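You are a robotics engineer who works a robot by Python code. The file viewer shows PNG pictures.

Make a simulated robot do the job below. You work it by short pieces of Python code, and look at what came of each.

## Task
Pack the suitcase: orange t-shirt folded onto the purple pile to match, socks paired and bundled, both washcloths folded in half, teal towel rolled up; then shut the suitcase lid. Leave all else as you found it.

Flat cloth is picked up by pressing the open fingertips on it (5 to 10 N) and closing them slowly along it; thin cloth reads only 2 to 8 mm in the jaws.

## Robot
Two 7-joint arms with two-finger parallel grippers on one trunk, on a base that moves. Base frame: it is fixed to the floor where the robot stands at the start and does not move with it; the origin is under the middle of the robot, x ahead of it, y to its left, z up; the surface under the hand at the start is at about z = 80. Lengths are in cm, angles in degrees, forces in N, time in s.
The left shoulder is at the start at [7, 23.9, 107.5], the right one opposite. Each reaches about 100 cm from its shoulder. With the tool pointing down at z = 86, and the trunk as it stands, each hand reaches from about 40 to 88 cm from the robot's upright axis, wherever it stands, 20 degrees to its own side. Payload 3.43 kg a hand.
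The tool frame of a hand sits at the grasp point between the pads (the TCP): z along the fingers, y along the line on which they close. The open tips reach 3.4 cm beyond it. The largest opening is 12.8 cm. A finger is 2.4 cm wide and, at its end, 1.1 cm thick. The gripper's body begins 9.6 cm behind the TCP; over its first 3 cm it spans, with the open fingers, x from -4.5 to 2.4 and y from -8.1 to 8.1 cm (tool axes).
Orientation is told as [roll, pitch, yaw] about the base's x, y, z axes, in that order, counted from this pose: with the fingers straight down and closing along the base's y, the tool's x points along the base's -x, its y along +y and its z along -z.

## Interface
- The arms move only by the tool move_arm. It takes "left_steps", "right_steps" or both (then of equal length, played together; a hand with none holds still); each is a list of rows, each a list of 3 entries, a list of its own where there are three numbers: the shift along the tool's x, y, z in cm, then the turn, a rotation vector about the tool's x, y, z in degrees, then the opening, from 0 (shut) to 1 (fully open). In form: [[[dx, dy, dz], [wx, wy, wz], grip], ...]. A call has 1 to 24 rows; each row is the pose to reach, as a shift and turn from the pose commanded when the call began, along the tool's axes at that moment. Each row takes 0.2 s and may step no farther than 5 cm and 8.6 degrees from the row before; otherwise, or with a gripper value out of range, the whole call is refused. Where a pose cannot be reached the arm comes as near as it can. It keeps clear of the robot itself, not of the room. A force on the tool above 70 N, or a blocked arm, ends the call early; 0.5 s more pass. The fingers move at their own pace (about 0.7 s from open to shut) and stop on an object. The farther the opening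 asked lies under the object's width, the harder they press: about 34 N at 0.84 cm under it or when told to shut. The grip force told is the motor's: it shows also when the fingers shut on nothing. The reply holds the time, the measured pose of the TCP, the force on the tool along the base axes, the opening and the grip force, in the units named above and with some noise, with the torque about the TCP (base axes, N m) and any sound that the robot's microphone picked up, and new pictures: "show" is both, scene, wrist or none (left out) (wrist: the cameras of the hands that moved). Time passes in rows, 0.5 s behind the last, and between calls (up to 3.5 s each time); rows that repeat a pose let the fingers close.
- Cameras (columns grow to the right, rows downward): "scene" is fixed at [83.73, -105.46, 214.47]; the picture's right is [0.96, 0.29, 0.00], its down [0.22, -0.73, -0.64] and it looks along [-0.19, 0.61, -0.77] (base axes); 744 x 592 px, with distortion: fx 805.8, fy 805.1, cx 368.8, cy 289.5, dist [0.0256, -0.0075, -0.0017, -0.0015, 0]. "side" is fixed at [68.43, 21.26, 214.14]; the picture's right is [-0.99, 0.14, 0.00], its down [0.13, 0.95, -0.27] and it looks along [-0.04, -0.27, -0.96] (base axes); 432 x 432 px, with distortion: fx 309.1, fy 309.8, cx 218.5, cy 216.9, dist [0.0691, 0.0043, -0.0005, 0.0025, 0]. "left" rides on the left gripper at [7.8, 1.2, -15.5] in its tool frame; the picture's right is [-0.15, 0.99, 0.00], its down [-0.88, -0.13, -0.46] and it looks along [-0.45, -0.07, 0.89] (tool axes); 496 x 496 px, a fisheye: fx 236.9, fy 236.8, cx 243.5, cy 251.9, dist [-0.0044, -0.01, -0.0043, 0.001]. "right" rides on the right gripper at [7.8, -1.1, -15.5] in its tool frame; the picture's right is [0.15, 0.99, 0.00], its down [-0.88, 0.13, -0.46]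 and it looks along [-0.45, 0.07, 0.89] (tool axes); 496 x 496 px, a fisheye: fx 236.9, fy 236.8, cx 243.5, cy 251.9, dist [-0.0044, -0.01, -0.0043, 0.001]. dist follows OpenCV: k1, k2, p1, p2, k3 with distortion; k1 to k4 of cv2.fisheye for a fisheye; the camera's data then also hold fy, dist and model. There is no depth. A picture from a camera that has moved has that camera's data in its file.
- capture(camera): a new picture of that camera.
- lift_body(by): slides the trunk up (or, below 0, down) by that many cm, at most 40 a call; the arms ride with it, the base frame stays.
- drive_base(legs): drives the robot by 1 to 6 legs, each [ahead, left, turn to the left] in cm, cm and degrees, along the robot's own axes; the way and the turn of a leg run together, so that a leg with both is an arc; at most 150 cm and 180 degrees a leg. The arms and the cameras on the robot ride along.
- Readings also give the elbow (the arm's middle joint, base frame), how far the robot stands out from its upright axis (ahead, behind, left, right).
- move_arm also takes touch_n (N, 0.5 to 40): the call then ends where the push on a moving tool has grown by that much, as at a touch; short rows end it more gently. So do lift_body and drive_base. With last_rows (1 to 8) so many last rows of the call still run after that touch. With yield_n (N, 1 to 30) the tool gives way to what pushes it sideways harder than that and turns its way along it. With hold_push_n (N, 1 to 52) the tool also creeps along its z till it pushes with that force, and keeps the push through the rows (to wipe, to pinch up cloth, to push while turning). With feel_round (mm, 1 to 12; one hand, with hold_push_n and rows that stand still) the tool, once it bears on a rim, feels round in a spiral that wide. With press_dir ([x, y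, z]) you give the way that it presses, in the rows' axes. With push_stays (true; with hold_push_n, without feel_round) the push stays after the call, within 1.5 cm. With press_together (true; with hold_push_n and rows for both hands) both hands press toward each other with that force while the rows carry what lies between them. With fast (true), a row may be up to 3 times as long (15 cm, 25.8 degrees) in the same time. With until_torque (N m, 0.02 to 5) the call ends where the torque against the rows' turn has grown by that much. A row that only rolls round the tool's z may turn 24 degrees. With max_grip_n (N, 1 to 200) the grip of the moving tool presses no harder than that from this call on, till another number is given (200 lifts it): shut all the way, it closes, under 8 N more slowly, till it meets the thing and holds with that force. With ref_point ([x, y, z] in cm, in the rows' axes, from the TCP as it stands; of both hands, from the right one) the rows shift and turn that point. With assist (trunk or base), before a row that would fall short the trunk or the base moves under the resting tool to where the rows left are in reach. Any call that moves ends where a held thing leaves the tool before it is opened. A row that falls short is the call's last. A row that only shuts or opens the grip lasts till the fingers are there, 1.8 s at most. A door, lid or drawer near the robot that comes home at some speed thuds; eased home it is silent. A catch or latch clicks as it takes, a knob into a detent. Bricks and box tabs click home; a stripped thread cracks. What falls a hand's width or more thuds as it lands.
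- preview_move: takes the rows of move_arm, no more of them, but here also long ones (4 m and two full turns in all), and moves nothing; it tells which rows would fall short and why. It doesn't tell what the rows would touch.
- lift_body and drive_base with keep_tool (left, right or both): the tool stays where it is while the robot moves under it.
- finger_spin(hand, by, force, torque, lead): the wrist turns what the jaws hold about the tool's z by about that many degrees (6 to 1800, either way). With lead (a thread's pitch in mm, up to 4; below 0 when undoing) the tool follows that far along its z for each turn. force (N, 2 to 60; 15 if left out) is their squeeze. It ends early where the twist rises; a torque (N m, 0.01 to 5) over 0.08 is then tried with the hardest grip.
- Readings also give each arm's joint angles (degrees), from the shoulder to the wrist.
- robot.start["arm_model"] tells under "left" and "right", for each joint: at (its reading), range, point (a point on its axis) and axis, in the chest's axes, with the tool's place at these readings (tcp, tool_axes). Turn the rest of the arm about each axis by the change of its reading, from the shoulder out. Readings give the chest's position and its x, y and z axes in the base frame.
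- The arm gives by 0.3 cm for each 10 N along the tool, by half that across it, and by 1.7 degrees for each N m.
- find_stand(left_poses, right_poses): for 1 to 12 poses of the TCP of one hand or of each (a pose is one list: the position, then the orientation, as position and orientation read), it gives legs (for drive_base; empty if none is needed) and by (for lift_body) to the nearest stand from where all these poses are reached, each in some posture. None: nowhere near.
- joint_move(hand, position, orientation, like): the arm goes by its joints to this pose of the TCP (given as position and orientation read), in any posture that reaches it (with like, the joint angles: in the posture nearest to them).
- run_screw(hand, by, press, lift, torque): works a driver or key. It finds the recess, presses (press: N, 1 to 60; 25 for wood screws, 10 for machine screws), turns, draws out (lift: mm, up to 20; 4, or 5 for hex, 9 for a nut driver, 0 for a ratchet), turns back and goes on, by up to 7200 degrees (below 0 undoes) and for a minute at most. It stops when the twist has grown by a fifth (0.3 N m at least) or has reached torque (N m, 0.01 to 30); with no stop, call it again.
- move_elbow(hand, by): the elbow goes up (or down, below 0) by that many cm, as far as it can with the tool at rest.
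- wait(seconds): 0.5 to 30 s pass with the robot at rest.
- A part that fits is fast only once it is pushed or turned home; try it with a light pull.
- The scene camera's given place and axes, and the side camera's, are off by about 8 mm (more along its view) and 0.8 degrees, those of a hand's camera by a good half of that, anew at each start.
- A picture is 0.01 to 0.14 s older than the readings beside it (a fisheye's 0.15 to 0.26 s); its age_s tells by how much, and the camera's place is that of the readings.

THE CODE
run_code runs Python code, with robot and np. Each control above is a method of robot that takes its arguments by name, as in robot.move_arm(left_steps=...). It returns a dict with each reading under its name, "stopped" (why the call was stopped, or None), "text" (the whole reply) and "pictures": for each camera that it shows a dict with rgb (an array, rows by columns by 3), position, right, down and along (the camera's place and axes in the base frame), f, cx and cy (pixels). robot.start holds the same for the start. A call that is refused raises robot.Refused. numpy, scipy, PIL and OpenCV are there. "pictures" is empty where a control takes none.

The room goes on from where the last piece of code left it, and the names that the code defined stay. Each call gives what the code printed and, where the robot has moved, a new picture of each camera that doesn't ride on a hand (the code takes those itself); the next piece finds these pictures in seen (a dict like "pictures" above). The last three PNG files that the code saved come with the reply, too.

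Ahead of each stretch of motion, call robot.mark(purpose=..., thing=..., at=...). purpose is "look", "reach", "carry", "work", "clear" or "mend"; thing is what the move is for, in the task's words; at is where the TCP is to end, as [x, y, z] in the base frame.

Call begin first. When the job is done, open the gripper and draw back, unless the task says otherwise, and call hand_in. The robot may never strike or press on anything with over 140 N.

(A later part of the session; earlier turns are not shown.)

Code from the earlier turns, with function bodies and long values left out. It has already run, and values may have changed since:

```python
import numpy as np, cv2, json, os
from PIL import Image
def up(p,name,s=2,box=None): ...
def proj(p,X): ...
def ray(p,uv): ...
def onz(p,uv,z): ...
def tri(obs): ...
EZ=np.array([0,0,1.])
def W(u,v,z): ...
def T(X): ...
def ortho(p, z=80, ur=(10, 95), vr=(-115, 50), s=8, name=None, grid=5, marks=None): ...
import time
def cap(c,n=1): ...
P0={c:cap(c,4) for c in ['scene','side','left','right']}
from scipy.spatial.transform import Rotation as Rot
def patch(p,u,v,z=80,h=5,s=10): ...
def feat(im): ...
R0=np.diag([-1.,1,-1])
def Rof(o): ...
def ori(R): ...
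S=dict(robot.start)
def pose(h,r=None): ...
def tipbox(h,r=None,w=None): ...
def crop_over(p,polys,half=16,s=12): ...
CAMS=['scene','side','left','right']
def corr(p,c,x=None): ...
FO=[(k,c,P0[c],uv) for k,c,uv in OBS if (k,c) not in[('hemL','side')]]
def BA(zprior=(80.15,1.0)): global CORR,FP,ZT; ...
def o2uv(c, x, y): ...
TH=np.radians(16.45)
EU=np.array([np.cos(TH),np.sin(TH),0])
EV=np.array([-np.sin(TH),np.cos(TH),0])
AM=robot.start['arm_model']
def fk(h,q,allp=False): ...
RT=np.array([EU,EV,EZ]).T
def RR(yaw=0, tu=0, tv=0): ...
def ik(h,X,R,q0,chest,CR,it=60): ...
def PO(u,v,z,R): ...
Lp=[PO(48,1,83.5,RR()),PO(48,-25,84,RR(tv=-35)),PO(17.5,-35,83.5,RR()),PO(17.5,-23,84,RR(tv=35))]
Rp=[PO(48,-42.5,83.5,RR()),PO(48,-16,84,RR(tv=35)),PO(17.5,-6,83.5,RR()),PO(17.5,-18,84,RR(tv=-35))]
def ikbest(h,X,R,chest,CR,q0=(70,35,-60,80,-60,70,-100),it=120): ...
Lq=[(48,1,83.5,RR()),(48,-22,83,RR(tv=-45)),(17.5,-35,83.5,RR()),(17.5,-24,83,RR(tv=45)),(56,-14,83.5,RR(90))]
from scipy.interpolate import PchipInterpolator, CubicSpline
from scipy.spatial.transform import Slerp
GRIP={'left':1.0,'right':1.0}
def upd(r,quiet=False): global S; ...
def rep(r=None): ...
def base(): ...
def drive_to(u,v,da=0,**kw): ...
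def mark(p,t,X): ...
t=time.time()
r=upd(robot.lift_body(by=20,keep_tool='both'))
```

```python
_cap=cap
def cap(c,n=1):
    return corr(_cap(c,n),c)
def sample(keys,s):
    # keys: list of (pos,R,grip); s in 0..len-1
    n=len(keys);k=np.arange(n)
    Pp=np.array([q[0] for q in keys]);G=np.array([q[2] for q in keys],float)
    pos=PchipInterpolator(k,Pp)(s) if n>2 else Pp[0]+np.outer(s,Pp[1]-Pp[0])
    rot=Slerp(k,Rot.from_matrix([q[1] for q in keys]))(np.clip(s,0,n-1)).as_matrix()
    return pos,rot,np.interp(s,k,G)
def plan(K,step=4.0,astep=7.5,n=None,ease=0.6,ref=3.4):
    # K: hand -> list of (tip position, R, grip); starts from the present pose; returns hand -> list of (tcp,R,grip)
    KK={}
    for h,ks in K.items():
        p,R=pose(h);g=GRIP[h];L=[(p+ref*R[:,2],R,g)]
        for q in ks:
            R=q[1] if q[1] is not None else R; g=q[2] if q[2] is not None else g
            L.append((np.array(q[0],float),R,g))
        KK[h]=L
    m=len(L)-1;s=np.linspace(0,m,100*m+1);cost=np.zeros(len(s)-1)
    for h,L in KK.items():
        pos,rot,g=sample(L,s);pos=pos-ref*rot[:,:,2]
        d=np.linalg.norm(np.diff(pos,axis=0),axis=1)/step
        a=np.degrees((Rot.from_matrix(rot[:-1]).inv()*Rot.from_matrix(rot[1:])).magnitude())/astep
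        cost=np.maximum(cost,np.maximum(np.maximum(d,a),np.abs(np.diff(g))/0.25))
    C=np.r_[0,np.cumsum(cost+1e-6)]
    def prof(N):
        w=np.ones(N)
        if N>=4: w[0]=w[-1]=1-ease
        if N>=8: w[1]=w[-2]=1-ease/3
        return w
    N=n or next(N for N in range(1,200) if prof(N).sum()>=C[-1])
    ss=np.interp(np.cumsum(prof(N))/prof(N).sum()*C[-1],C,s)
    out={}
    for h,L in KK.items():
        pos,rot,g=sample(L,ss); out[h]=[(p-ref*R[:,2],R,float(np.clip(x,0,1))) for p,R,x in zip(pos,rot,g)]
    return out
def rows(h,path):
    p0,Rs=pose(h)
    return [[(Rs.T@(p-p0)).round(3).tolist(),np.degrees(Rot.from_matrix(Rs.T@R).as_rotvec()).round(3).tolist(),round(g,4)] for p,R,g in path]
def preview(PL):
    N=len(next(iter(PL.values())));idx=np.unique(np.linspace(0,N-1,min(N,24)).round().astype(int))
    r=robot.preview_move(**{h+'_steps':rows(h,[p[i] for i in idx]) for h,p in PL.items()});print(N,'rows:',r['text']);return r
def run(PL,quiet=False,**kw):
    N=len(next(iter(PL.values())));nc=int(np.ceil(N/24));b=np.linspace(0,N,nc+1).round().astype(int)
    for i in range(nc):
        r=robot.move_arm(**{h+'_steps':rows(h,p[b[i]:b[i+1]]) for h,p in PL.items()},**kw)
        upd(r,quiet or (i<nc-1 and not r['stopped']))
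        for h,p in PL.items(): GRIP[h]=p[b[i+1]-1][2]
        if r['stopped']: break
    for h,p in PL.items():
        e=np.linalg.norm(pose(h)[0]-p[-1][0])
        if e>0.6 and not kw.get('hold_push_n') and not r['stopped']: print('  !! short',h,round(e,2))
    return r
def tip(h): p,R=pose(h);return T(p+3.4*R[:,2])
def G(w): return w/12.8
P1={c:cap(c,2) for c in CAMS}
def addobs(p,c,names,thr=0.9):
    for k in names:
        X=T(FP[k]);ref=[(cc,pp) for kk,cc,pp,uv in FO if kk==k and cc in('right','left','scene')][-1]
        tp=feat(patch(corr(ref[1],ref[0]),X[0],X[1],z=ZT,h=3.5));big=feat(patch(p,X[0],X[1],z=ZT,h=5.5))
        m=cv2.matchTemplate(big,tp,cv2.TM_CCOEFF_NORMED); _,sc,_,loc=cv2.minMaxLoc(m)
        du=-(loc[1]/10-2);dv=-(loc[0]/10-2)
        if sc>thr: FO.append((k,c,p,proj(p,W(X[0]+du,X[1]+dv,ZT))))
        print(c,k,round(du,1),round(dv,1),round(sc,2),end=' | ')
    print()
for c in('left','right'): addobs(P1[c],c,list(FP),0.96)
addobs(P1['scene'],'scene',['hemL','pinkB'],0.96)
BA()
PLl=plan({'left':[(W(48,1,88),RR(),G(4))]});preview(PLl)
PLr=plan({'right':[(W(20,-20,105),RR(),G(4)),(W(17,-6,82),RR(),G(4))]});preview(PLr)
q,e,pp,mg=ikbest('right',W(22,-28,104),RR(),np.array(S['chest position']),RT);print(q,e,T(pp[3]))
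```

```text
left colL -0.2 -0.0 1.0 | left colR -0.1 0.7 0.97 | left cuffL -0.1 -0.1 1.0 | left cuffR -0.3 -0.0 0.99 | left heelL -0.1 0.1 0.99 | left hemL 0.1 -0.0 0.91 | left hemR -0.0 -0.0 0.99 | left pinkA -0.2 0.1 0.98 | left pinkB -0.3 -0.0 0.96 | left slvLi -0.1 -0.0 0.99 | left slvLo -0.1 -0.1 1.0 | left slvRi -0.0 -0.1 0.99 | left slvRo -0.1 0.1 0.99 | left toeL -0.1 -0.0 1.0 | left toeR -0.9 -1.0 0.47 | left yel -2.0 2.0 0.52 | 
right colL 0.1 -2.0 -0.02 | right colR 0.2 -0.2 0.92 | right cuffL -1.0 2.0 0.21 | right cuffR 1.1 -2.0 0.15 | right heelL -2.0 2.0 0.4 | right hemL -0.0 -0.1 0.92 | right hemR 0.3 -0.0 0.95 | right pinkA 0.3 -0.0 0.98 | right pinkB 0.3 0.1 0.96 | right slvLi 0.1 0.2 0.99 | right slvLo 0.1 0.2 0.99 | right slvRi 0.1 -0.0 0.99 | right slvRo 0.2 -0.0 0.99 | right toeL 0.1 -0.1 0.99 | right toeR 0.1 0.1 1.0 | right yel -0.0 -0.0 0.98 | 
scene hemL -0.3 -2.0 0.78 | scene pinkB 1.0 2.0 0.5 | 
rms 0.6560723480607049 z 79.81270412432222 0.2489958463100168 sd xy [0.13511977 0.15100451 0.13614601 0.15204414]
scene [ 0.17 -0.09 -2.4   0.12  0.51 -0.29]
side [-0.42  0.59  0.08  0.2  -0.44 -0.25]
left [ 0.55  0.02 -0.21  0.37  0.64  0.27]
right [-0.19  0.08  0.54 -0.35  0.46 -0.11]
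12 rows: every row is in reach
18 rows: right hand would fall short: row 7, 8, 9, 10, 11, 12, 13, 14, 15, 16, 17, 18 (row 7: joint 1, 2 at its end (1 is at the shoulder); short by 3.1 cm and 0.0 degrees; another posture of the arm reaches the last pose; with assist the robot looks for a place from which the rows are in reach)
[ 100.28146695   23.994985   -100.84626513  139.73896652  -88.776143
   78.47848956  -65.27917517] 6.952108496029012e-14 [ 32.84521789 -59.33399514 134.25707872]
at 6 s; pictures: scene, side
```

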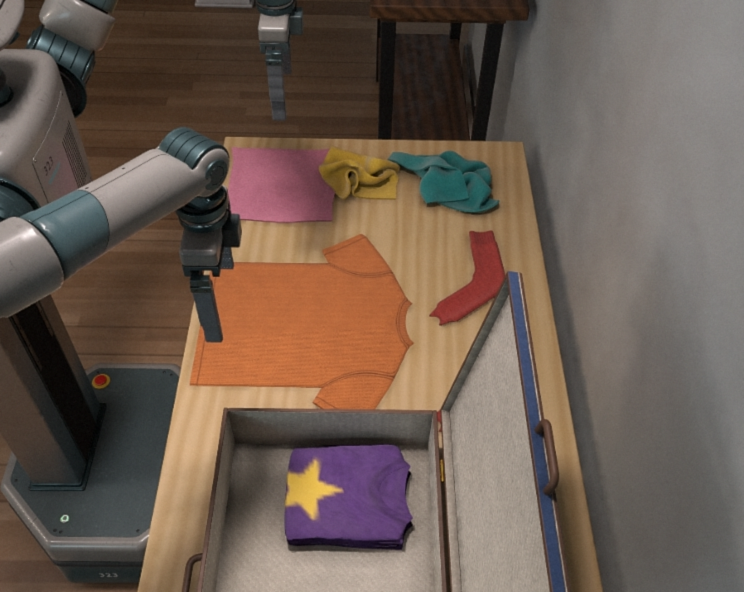

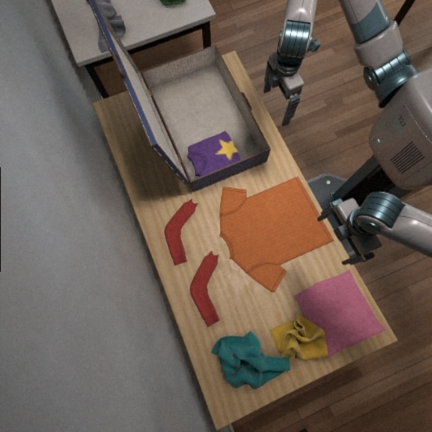

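```python
mark('reach','orange t-shirt, left hem corner and sleeve',W(16.9,-5.9,84.7))
X=W(24,-27,102)
q,e,pp,mg=ikbest('right',X,RR(),np.array(S['chest position']),RT);print(q.round(0))
r=upd(robot.joint_move(hand='right',position=X.tolist(),orientation=ori(RR()).tolist(),like=q.tolist()))
PL=plan({'left':[(W(47.5,1,92),RR(),G(3.5)),(W(48,1.7,81.3),RR(),G(3.5))],'right':[(W(17.5,-8,87),RR(),G(3.0)),(W(16.9,-5.9,81.3),RR(),G(3.0))]})
r=preview(PL)
if 'every row' in r['text']:
    run(PL)
    A={c:cap(c) for c in('left','right')}
    Image.fromarray(np.hstack([cv2.resize(A[c]['rgb'][100:350,110:380],None,fx=3,fy=3,interpolation=cv2.INTER_CUBIC) for c in A])).save('a.png')
```

```text
[  98.   23. -102.  136.  -91.   79.  -68.]
Traceback (most recent call last):
  File "code13", line 5, in <module>
    r=upd(robot.joint_move(hand='right',position=X.tolist(),orientation=ori(RR()).tolist(),like=q.tolist()))
          ~~~~~~~~~~~~~~~~^^^^^^^^^^^^^^^^^^^^^^^^^^^^^^^^^^^^^^^^^^^^^^^^^^^^^^^^^^^^^^^^^^^^^^^^^^^^^^^^^
Refused: it found no way there; nothing moved
at 6 s; pictures: scene, side
```

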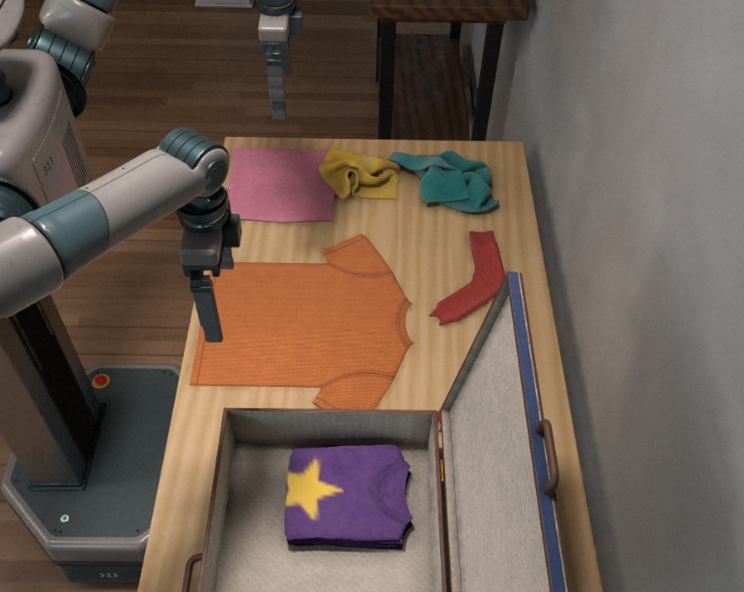

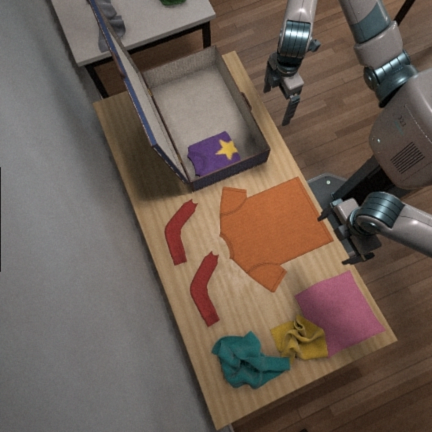

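```python
def chestR(): return np.array(S['chest axes']).T
def jpath(h,q0,q1,n=21):
    ch=np.array(S['chest position']);CR=chestR()
    X=np.array([CR@fk(h,q0+(q1-q0)*s)[0]+ch for s in np.linspace(0,1,n)])
    d=X[-1]-X[0];t=np.clip((X-X[0])@d/(d@d),0,1)
    return T(X),np.linalg.norm(X-X[0]-np.outer(t,d),axis=1).max(),min(X[0,2],X[-1,2])-X[:,2].min()
q0=np.array(S['right_joint angles'])
print(T(chestR()@fk('right',q0)[0]+S['chest position']))
Xs,dev,sink=jpath('right',q0,q);print(Xs.round(0)[::2],dev,sink)
out=[]
for u in(20,28,36):
  for v in(-45,-35,-25,-15):
    for z in(95,102,110):
      for qi in[(120,50,-120,120,-60,85,-110),(70,35,-60,120,-100,70,-100),(40,40,-50,120,-120,50,-100)]:
        q1,e,pp=ik('right',W(u,v,z),RR(),qi,np.array(S['chest position']),chestR(),40)
        if e<0.3 and q1[1]<90:
            Xs,dev,sink=jpath('right',q0,q1,11);out.append((round(dev,1),round(sink,1),u,v,z,q1.round(0).tolist()))
out.sort();[print(o) for o in out[:25]]
```

```text
[ 28.7088869  -50.33091381 126.3558443 ]
[[ 29. -50. 126.]
 [ 28. -58. 125.]
 [ 26. -62. 121.]
 [ 26. -62. 116.]
 [ 26. -59. 111.]
 [ 27. -52. 108.]
 [ 28. -44. 106.]
 [ 27. -37. 105.]
 [ 26. -31. 104.]
 [ 24. -27. 103.]
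 [ 24. -27. 102.]] 16.70878521251746 0.0
(np.float64(10.2), np.float64(0.0), 20, -15, 110, [123.0, 2.0, -107.0, 127.0, -70.0, 59.0, -65.0])
(np.float64(10.8), np.float64(0.0), 20, -25, 110, [123.0, 16.0, -110.0, 139.0, -74.0, 60.0, -67.0])
(np.float64(12.2), np.float64(0.0), 28, -15, 110, [119.0, 5.0, -109.0, 117.0, -69.0, 64.0, -79.0])
(np.float64(12.4), np.float64(0.0), 28, -25, 110, [120.0, 19.0, -112.0, 127.0, -73.0, 65.0, -81.0])
(np.float64(13.1), np.float64(0.0), 20, -15, 102, [114.0, -1.0, -113.0, 128.0, -84.0, 57.0, -57.0])
(np.float64(13.5), np.float64(0.0), 28, -35, 110, [121.0, 34.0, -115.0, 134.0, -76.0, 68.0, -89.0])
(np.float64(13.9), np.float64(0.0), 20, -25, 102, [114.0, 12.0, -117.0, 140.0, -90.0, 59.0, -58.0])
(np.float64(14.1), np.float64(0.0), 36, -25, 110, [117.0, 20.0, -113.0, 114.0, -71.0, 69.0, -94.0])
(np.float64(14.2), np.float64(0.0), 36, -15, 110, [115.0, 7.0, -111.0, 104.0, -68.0, 68.0, -91.0])
(np.float64(14.6), np.float64(0.0), 28, -15, 102, [111.0, 3.0, -115.0, 117.0, -80.0, 60.0, -73.0])
(np.float64(14.7), np.float64(0.0), 28, -25, 102, [112.0, 17.0, -118.0, 128.0, -85.0, 61.0, -75.0])
(np.float64(15.0), np.float64(0.3), 36, -35, 110, [118.0, 33.0, -116.0, 120.0, -74.0, 71.0, -101.0])
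(np.float64(15.0), np.float64(0.4), 28, -45, 110, [123.0, 51.0, -119.0, 136.0, -77.0, 74.0, -101.0])
(np.float64(15.5), np.float64(0.0), 28, -35, 102, [113.0, 32.0, -121.0, 135.0, -89.0, 64.0, -83.0])
(np.float64(15.9), np.float64(0.0), 28, -45, 102, [114.0, 50.0, -124.0, 137.0, -90.0, 68.0, -97.0])
(np.float64(16.0), np.float64(0.7), 20, -25, 110, [87.0, 17.0, -75.0, 139.0, -81.0, 102.0, -58.0])
(np.float64(16.2), np.float64(0.0), 20, -15, 95, [105.0, -3.0, -119.0, 126.0, -95.0, 58.0, -53.0])
(np.float64(16.4), np.float64(1.0), 36, -45, 110, [119.0, 47.0, -118.0, 122.0, -76.0, 75.0, -112.0])
(np.float64(16.5), np.float64(0.0), 36, -25, 102, [110.0, 18.0, -117.0, 115.0, -80.0, 64.0, -90.0])
(np.float64(16.5), np.float64(1.6), 20, -15, 110, [88.0, 3.0, -77.0, 127.0, -84.0, 102.0, -56.0])
(np.float64(16.6), np.float64(0.0), 20, -25, 95, [104.0, 11.0, -122.0, 138.0, -103.0, 60.0, -53.0])
(np.float64(16.8), np.float64(0.0), 36, -35, 102, [111.0, 32.0, -120.0, 121.0, -84.0, 65.0, -97.0])
(np.float64(16.9), np.float64(0.0), 28, -45, 95, [106.0, 48.0, -128.0, 135.0, -102.0, 64.0, -93.0])
(np.float64(16.9), np.float64(0.0), 36, -15, 102, [109.0, 5.0, -115.0, 105.0, -76.0, 64.0, -88.0])
(np.float64(16.9), np.float64(0.3), 36, -45, 102, [112.0, 46.0, -122.0, 123.0, -86.0, 69.0, -108.0])
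at 6 s; pictures: none, as the robot has not moved
```

```python
mark('reach','orange t-shirt, left hem corner',W(16.9,-5.9,84.7))
done=False
for (u,v,z) in[(28,-25,104),(28,-25,110),(32,-30,110),(36,-25,110),(28,-35,110),(36,-35,110),(36,-45,110)]:
    q1,e,pp=ik('right',W(u,v,z),RR(),(120,50,-120,120,-60,85,-110),np.array(S['chest position']),chestR(),60)
    try:
        r=upd(robot.joint_move(hand='right',position=W(u,v,z).tolist(),orientation=ori(RR()).tolist(),like=q1.tolist()));done=True;print(u,v,z,q1.round(0));break
    except robot.Refused as ex: print(u,v,z,ex)
```

```text
28 -25 104 it found no way there; nothing moved
28 -25 110 it found no way there; nothing moved
32 -30 110 it found no way there; nothing moved
36 -25 110 it found no way there; nothing moved
28 -35 110 it found no way there; nothing moved
36 -35 110 it found no way there; nothing moved
t 14.2 stopped: None {}
  l tcp [ 34.83  -2.62 128.33] tip [ 34.83  -2.62 124.93] zax [-0. -0. -1.] yax [-0.  1.  0.] F [-0.6 -1.  -0.2] w 12.8 gf 0.1 q [147, 34, -127, 112, -47, 77, -122]
  r tcp [ 36.04 -45.   110.03] tip [ 36.04 -44.99 106.63] zax [ 0.  0. -1.] yax [0. 1. 0.] F [ 0.2 -0.2  0.2] w 12.8 gf 0.1 q [120, 47, -118, 123, -76, 75, -111]
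36 -45 110 [ 119.   47. -118.  122.  -76.   75. -112.]
at 14 s; pictures: scene, side
```

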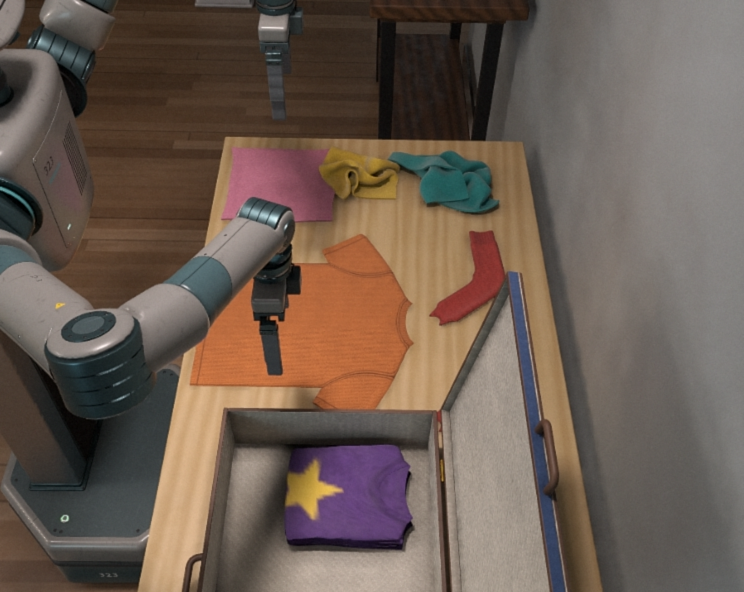

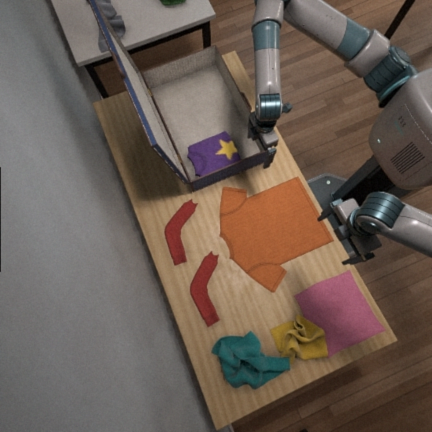

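```python
mark('reach','orange t-shirt, left sleeve and hem corner',W(48,1.7,84.7))
PL=plan({'left':[(W(47,1.3,91),RR(),G(3.5)),(W(48,1.7,81.3),RR(),G(3.5))],'right':[(W(18.5,-10,88),RR(),G(3.0)),(W(16.9,-5.9,81.3),RR(),G(3.0))]})
r=preview(PL)
def hands(name='a.png',hs=('left','right'),box=(110,100,380,350),s=3):
    global A
    A={c:cap(c) for c in hs}
    Image.fromarray(np.hstack([cv2.resize(A[c]['rgb'][box[1]:box[3],box[0]:box[2]],None,fx=s,fy=s,interpolation=cv2.INTER_CUBIC) for c in hs])).save(name)
if 'every row' in r['text']:
    run(PL);hands()
```

```text
15 rows: every row is in reach
t 18.4 stopped: None {}
  l tcp [47.88  1.81 84.8 ] tip [47.88  1.82 81.4 ] zax [-0.  0. -1.] yax [-0.  1.  0.] F [-0.5 -0.2 -0.4] w 3.48 gf 0.1 q [93, 32, -126, 93, -89, 56, -120]
  r tcp [16.8  -5.99 84.58] tip [16.81 -6.   81.18] zax [ 0. -0. -1.] yax [ 0.  1. -0.] F [-0.2  0.2  0.4] w 2.98 gf 0.0 q [85, -14, -118, 111, -106, 68, -50]
at 18 s; pictures: scene, side, a.png
```

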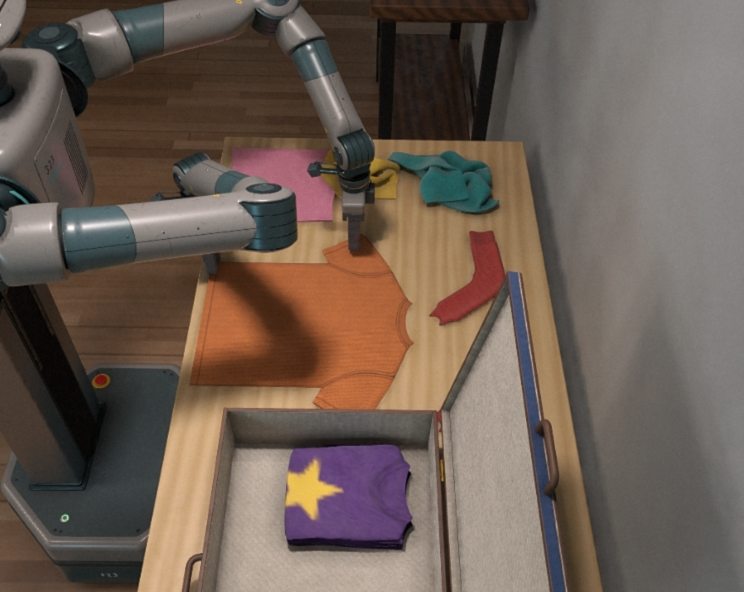

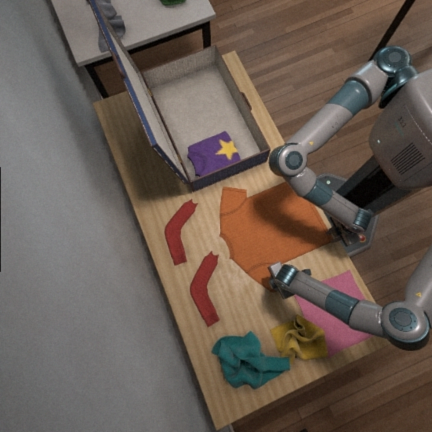

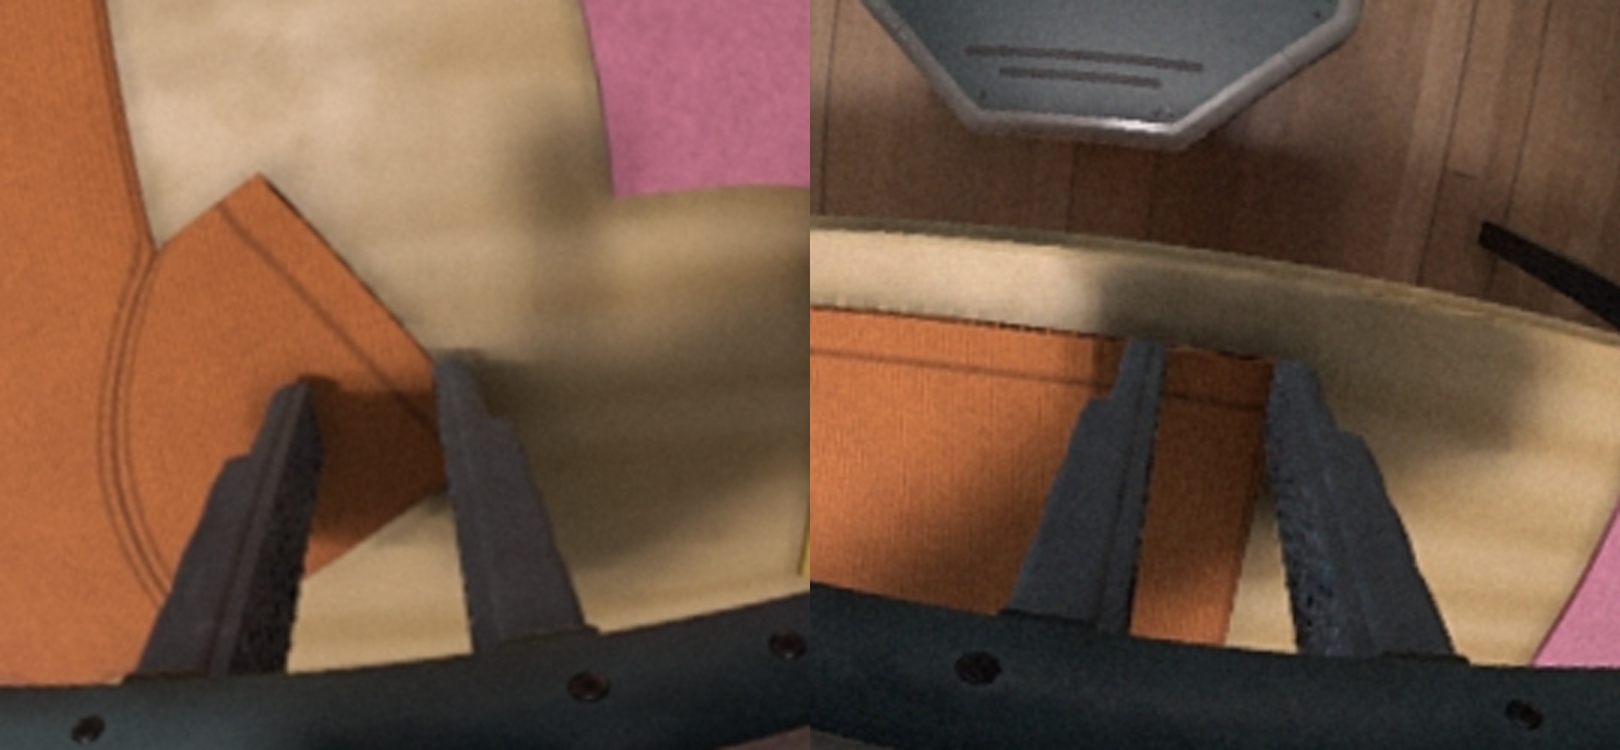

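```python
def top(p,u,v,h=8,z=None,s=40,polys=(),grid=2,gam=0.8):
    z=80.0 if z is None else z
    im=ortho(p,z=z,ur=(u-h,u+h),vr=(v-h,v+h),s=s,grid=grid)
    im=(255*(im/255.)**gam).astype(np.uint8)
    for q in polys:
        q=T(q);cv2.polylines(im,[np.c_[(v+h-q[:,1])*s,(u+h-q[:,0])*s].round().astype(np.int32)],True,(0,255,0),1)
    return im
def tops(name='b.png',hs=('left','right'),h=8,z=None,s=40):
    Image.fromarray(np.hstack([top(A[c],tip(c)[0],tip(c)[1],h,z,s,tipbox(c)) for c in hs])).save(name)
tops()
```

```text
at 18 s; pictures: b.png
```

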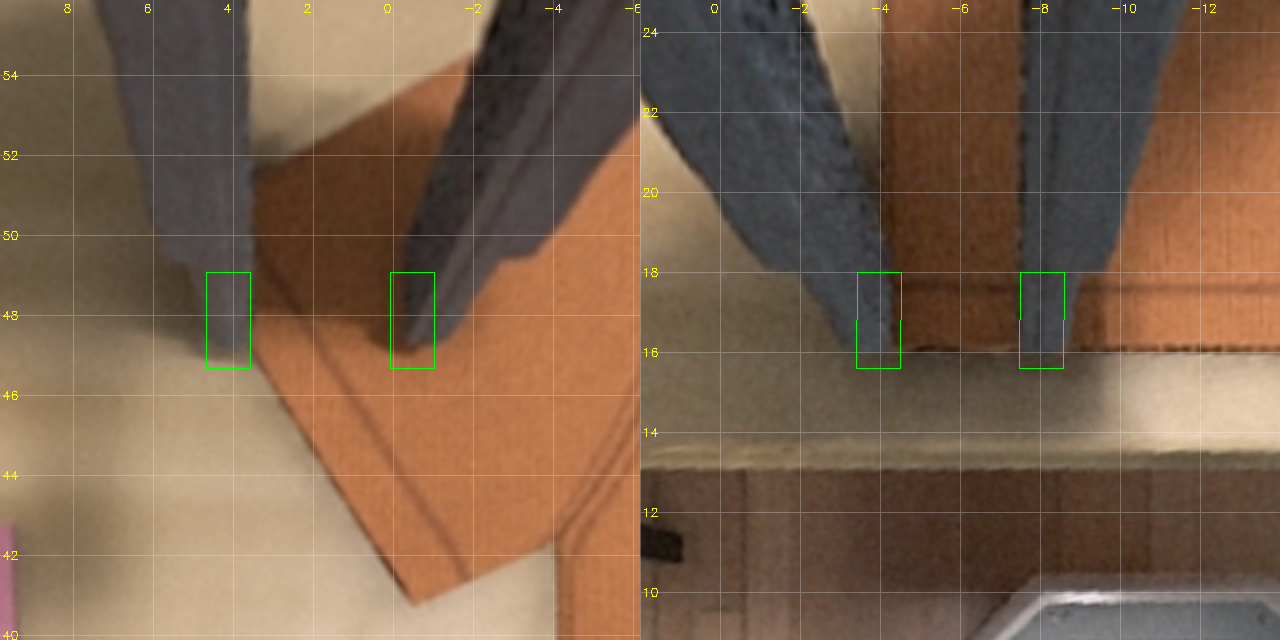

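```python
def still(hs,n,tips=None,g=None):
    out={}
    for h in hs:
        p,R=pose(h)
        if tips and h in tips: p=np.array(tips[h])-3.4*R[:,2]
        out[h]=[(p,R,GRIP[h] if g is None else g)]*n
    return out
mark('reach','orange t-shirt, left sleeve and hem corner',W(48.5,1.3,83.5))
r=run(still(['left','right'],4,{'left':W(48.5,1.3,80.7),'right':W(17.3,-6.2,80.7)}),hold_push_n=7)
print(r['text'])
```

```text
t 19.4 stopped: None {}
  l tcp [48.47  1.28 83.64] tip [48.47  1.29 80.24] zax [-0.  0. -1.] yax [-0.  1.  0.] F [-1.2  1.4  8.6] w 3.48 gf 0.6 q [92, 31, -126, 91, -89, 55, -121]
  r tcp [17.3  -6.2  83.63] tip [17.31 -6.22 80.23] zax [ 0. -0. -1.] yax [ 0.  1. -0.] F [ 0.7 -0.   7. ] w 2.98 gf 0.2 q [84, -13, -119, 110, -106, 67, -51]
clock: 19.4
left_position: [46.12, 14.95, 83.64]
left_orientation: [0.2, 0.0, 16.6]
left_force: [-1.5, 1.0, 8.6]
left_mean force: [-0.72, 0.37, 3.49]
left_torque: [0.01, 0.02, -0.01]
left_grip_width: 3.48
left_finger_force: 0.6
left_joint angles: [91.6, 31.2, -125.6, 90.6, -89.1, 55.3, -121.1]
left_elbow: [23.1, 30.8, 126.6]
right_position: [18.35, -1.05, 83.63]
right_orientation: [-0.2, -0.2, 16.3]
right_force: [0.7, 0.2, 7.0]
right_mean force: [0.06, 0.22, 2.39]
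right_torque: [-0.15, -0.08, 0.03]
right_grip_width: 2.98
right_finger_force: 0.2
right_joint angles: [83.8, -13.4, -119.0, 110.2, -106.5, 67.1, -51.2]
right_elbow: [41.2, -21.3, 121.5]
left joints allow a turn about the tool's z of: [50.0, -290.0]
right joints allow a turn about the tool's z of: [250.0, -120.0]
trunk travel left (down, up): [-75.5, 18.5]
robot x, y, heading: [-7.71, -23.96, 16.7]
stands out: [68.0, 30.0, 53.0, 31.0]
chest position: [-7.31, -23.79, 127.48]
chest axes: [[0.9588, 0.2839, -0.0029], [-0.2839, 0.9588, -0.0013], [0.0024, 0.002, 1.0]]
at 20 s; pictures: scene, side
```

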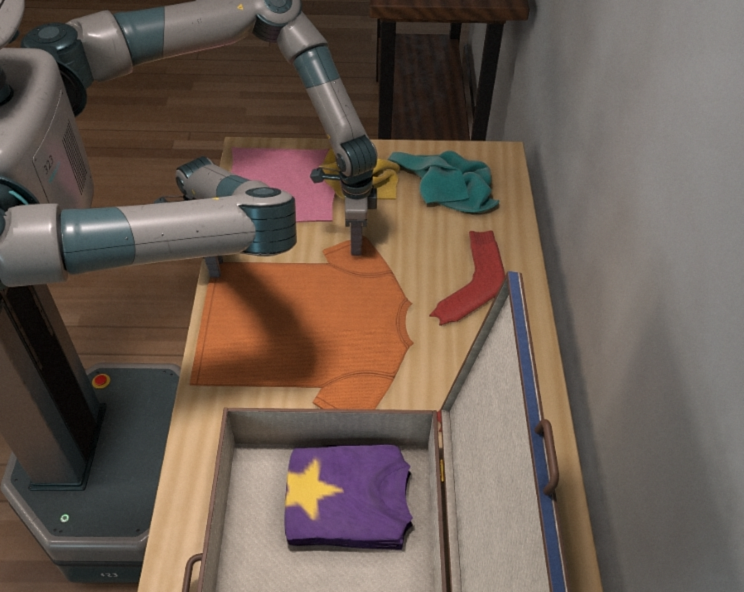

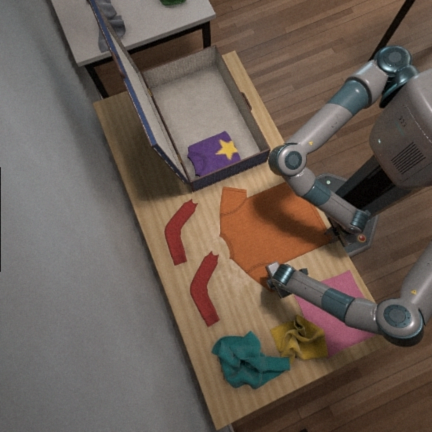

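```python
def closing(D,n=6,pre=0,post=2,tips=None):
    # D: hand -> share of the half opening that the TCP moves, as a world direction (zero = close evenly)
    out={}
    for h,d in D.items():
        p,R=pose(h);w=GRIP[h]*12.8
        if tips and h in tips: p=np.array(tips[h])-3.4*R[:,2]
        L=[(p,R,GRIP[h])]*pre
        for i in range(1,n+1): L.append((p+np.array(d)*(w-0.3)/2*i/n,R,G(w*(1-i/n))))
        out[h]=L+[L[-1]]*post
    return out
mark('work','pinch up the orange t-shirt',W(48.5,-0.3,83.6))
r=run(closing({'left':-EV,'right':-EV}),hold_push_n=7)
hands()
```

```text
t 21.3 stopped: None {}
  l tcp [48.52 -0.19 83.66] tip [48.52 -0.19 80.26] zax [ 0. -0. -1.] yax [-0.  1. -0.] F [0.2 2.3 7.6] w 0.32 gf 34.6 q [91, 30, -125, 90, -89, 56, -120]
  r tcp [17.29 -7.37 83.63] tip [17.29 -7.39 80.23] zax [-0.   -0.01 -1.  ] yax [ 0.    1.   -0.01] F [0.7 2.6 7.3] w 0.56 gf 4.2 q [84, -12, -119, 112, -107, 67, -51]
at 21 s; pictures: scene, side, a.png
```

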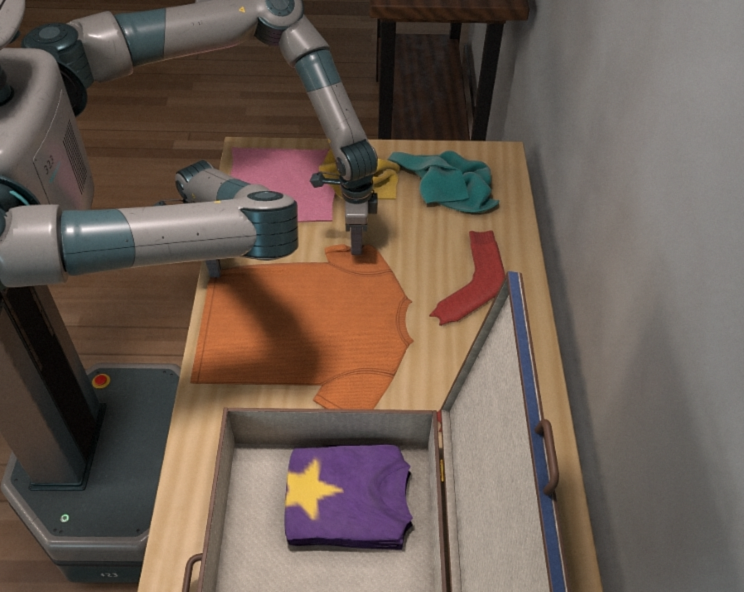

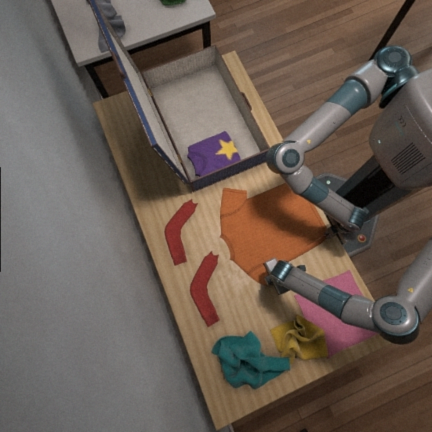

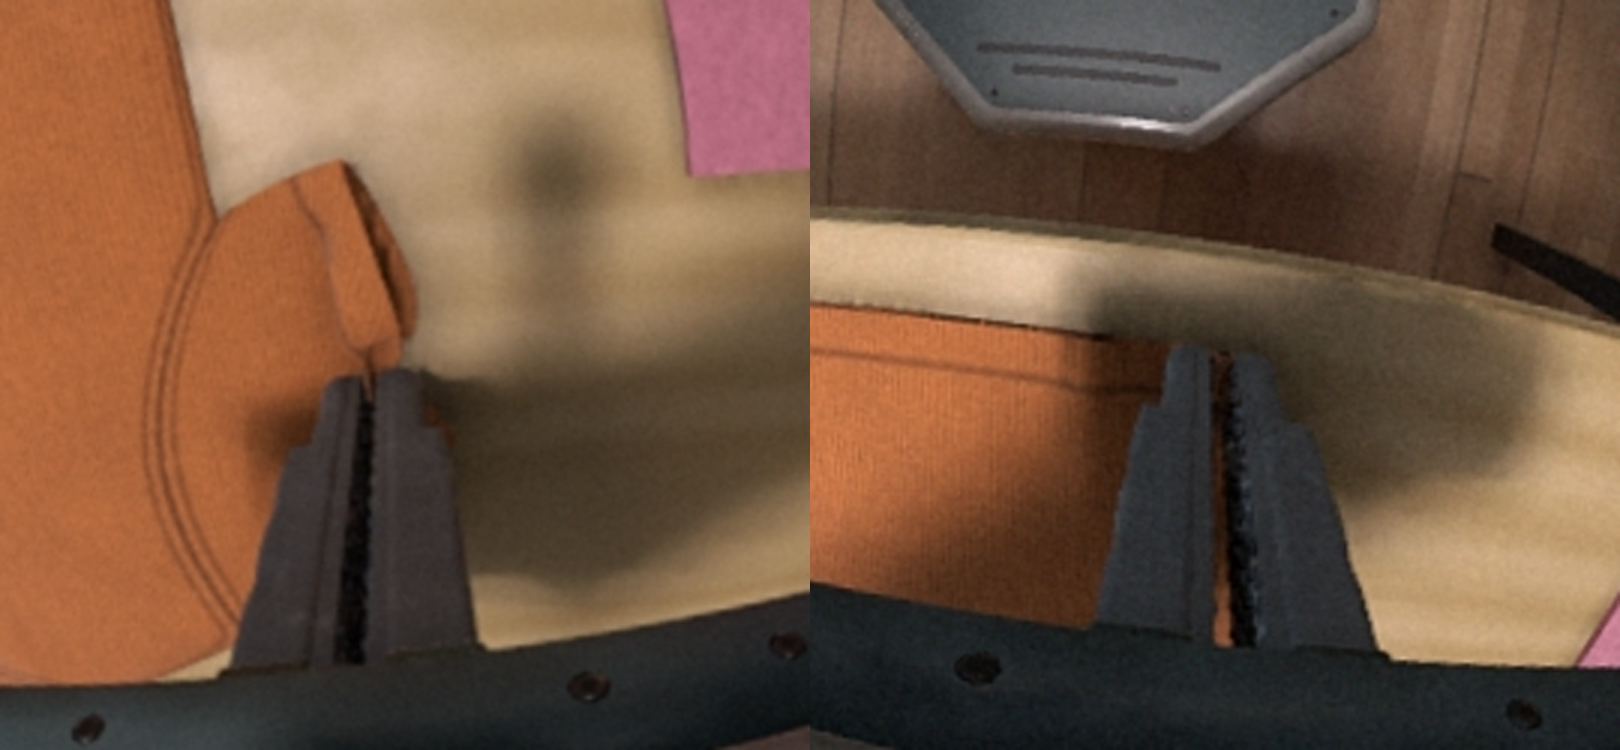

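```python
r=robot.capture(camera='right');print(r['text'][:900])
hands(box=(100,120,400,380))
def scene_top(name='o1.png',ur=(10,65),vr=(-52,10),s=16,z=80.1,cams=('scene',),n=2,marks=None):
    global SC
    SC={c:cap(c,n) for c in cams}
    Image.fromarray(np.hstack([ortho(SC[c],z=z,ur=ur,vr=vr,s=s,marks=marks) for c in cams])).save(name)
scene_top(cams=('scene','side'),s=13)
```

```text
taken
at 21 s; pictures: a.png, o1.png
```

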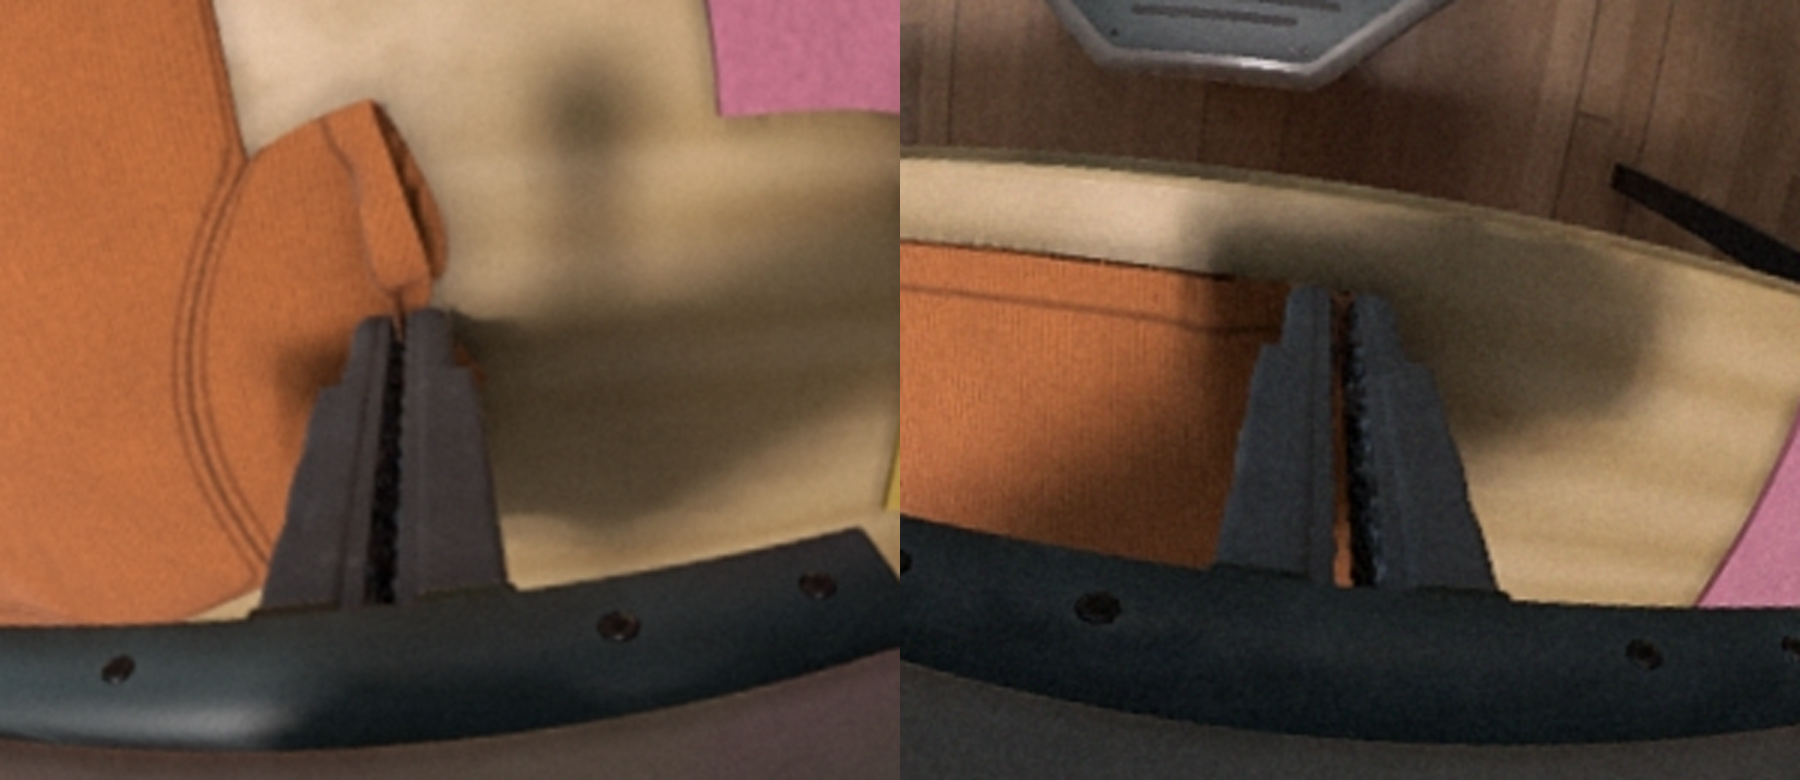

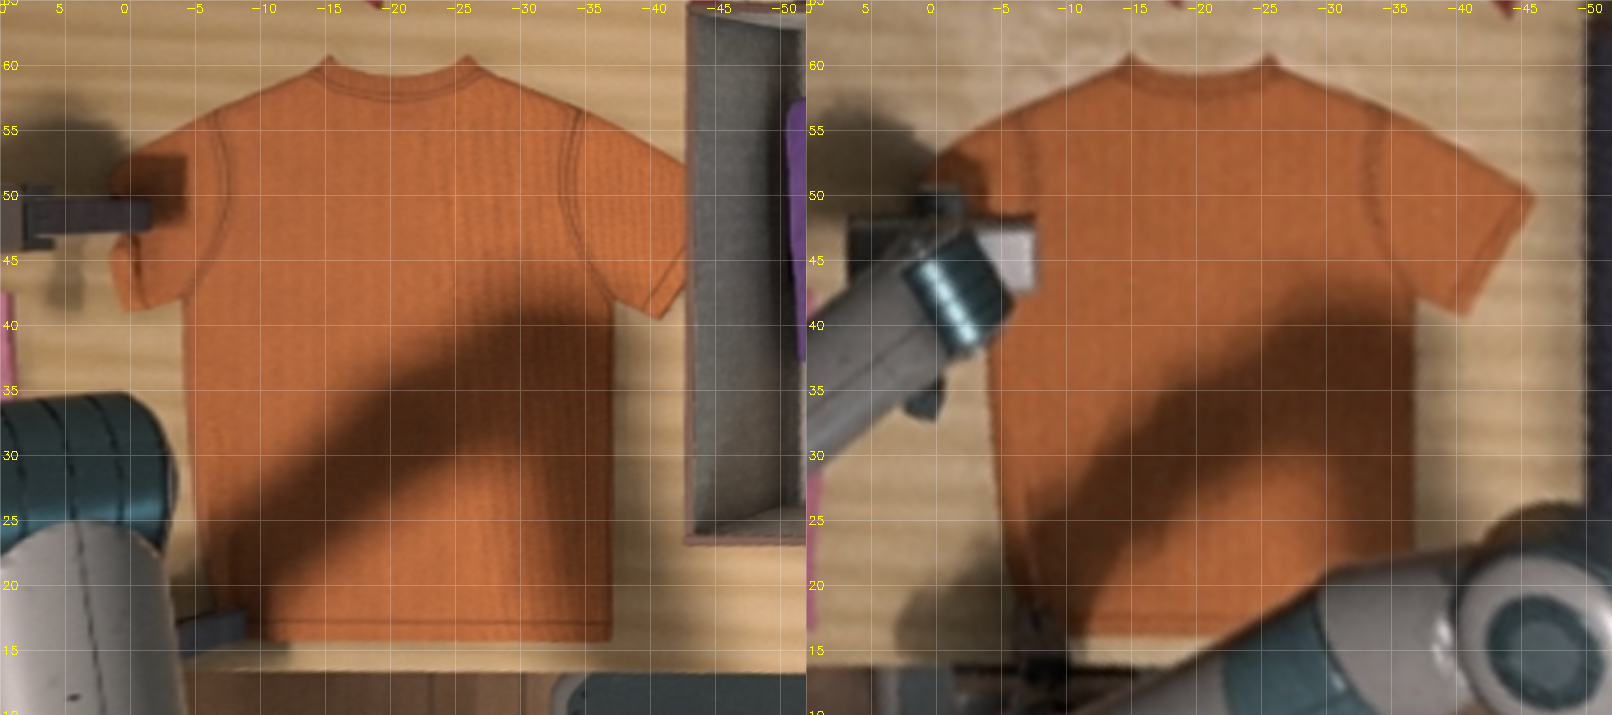

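```python
def arc(h,end,height,lean,yaw=None,n=8,lean0=0.15):
    # elliptic arc of the tips to 'end' (table frame); lean=(tu,tv) reached at the end
    a=tip(h);R=pose(h)[1];end=np.array(end,float);L=[]
    R1=RT@Rot.from_rotvec(np.radians([-lean[1],lean[0],0])).as_matrix()@RT.T@R if yaw is None else RR(yaw,*lean)
    sl=Slerp([0,1],Rot.from_matrix([R,R1]))
    for i in range(1,n+1):
        t=i/n;f=(1-np.cos(np.pi*t))/2
        X=a+(end-a)*f;X[2]+=height*np.sin(np.pi*t)
        L.append((W(*X),sl(np.clip((t-lean0)/(1-lean0),0,1)).as_matrix(),None))
    return L
PL=plan({'left':arc('left',(48.5,-21.6,82.0),8,(0,-42)),'right':arc('right',(17.3,-14.6,81.8),2.7,(0,-48))},step=3.0,astep=6)
r=preview(PL)
if 'every row' in r['text']:
    mark('work','fold the left side of the orange t-shirt in',PL['left'][-1][0])
    run(PL);hands(box=(60,60,430,380),s=2.2);scene_top(cams=('scene','side'),s=13)
```

```text
13 rows: every row is in reach
t 25.3 stopped: None {}
  l tcp [ 48.38 -24.04  84.25] tip [ 48.4  -21.77  81.72] zax [ 0.01  0.67 -0.74] yax [-0.    0.74  0.67] F [-1.5 -1.  -0.6] w 0.3 gf 34.2 q [77, -21, -124, 40, -95, 100, -116]
  r tcp [ 17.37 -17.3   83.81] tip [ 17.35 -14.79  81.51] zax [-0.01  0.74 -0.68] yax [-0.    0.68  0.74] F [ 0.7  2.3 -0.6] w 0.36 gf 34.3 q [58, 35, -110, 132, -154, 37, -65]
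at 25 s; pictures: scene, side, a.png, o1.png
```

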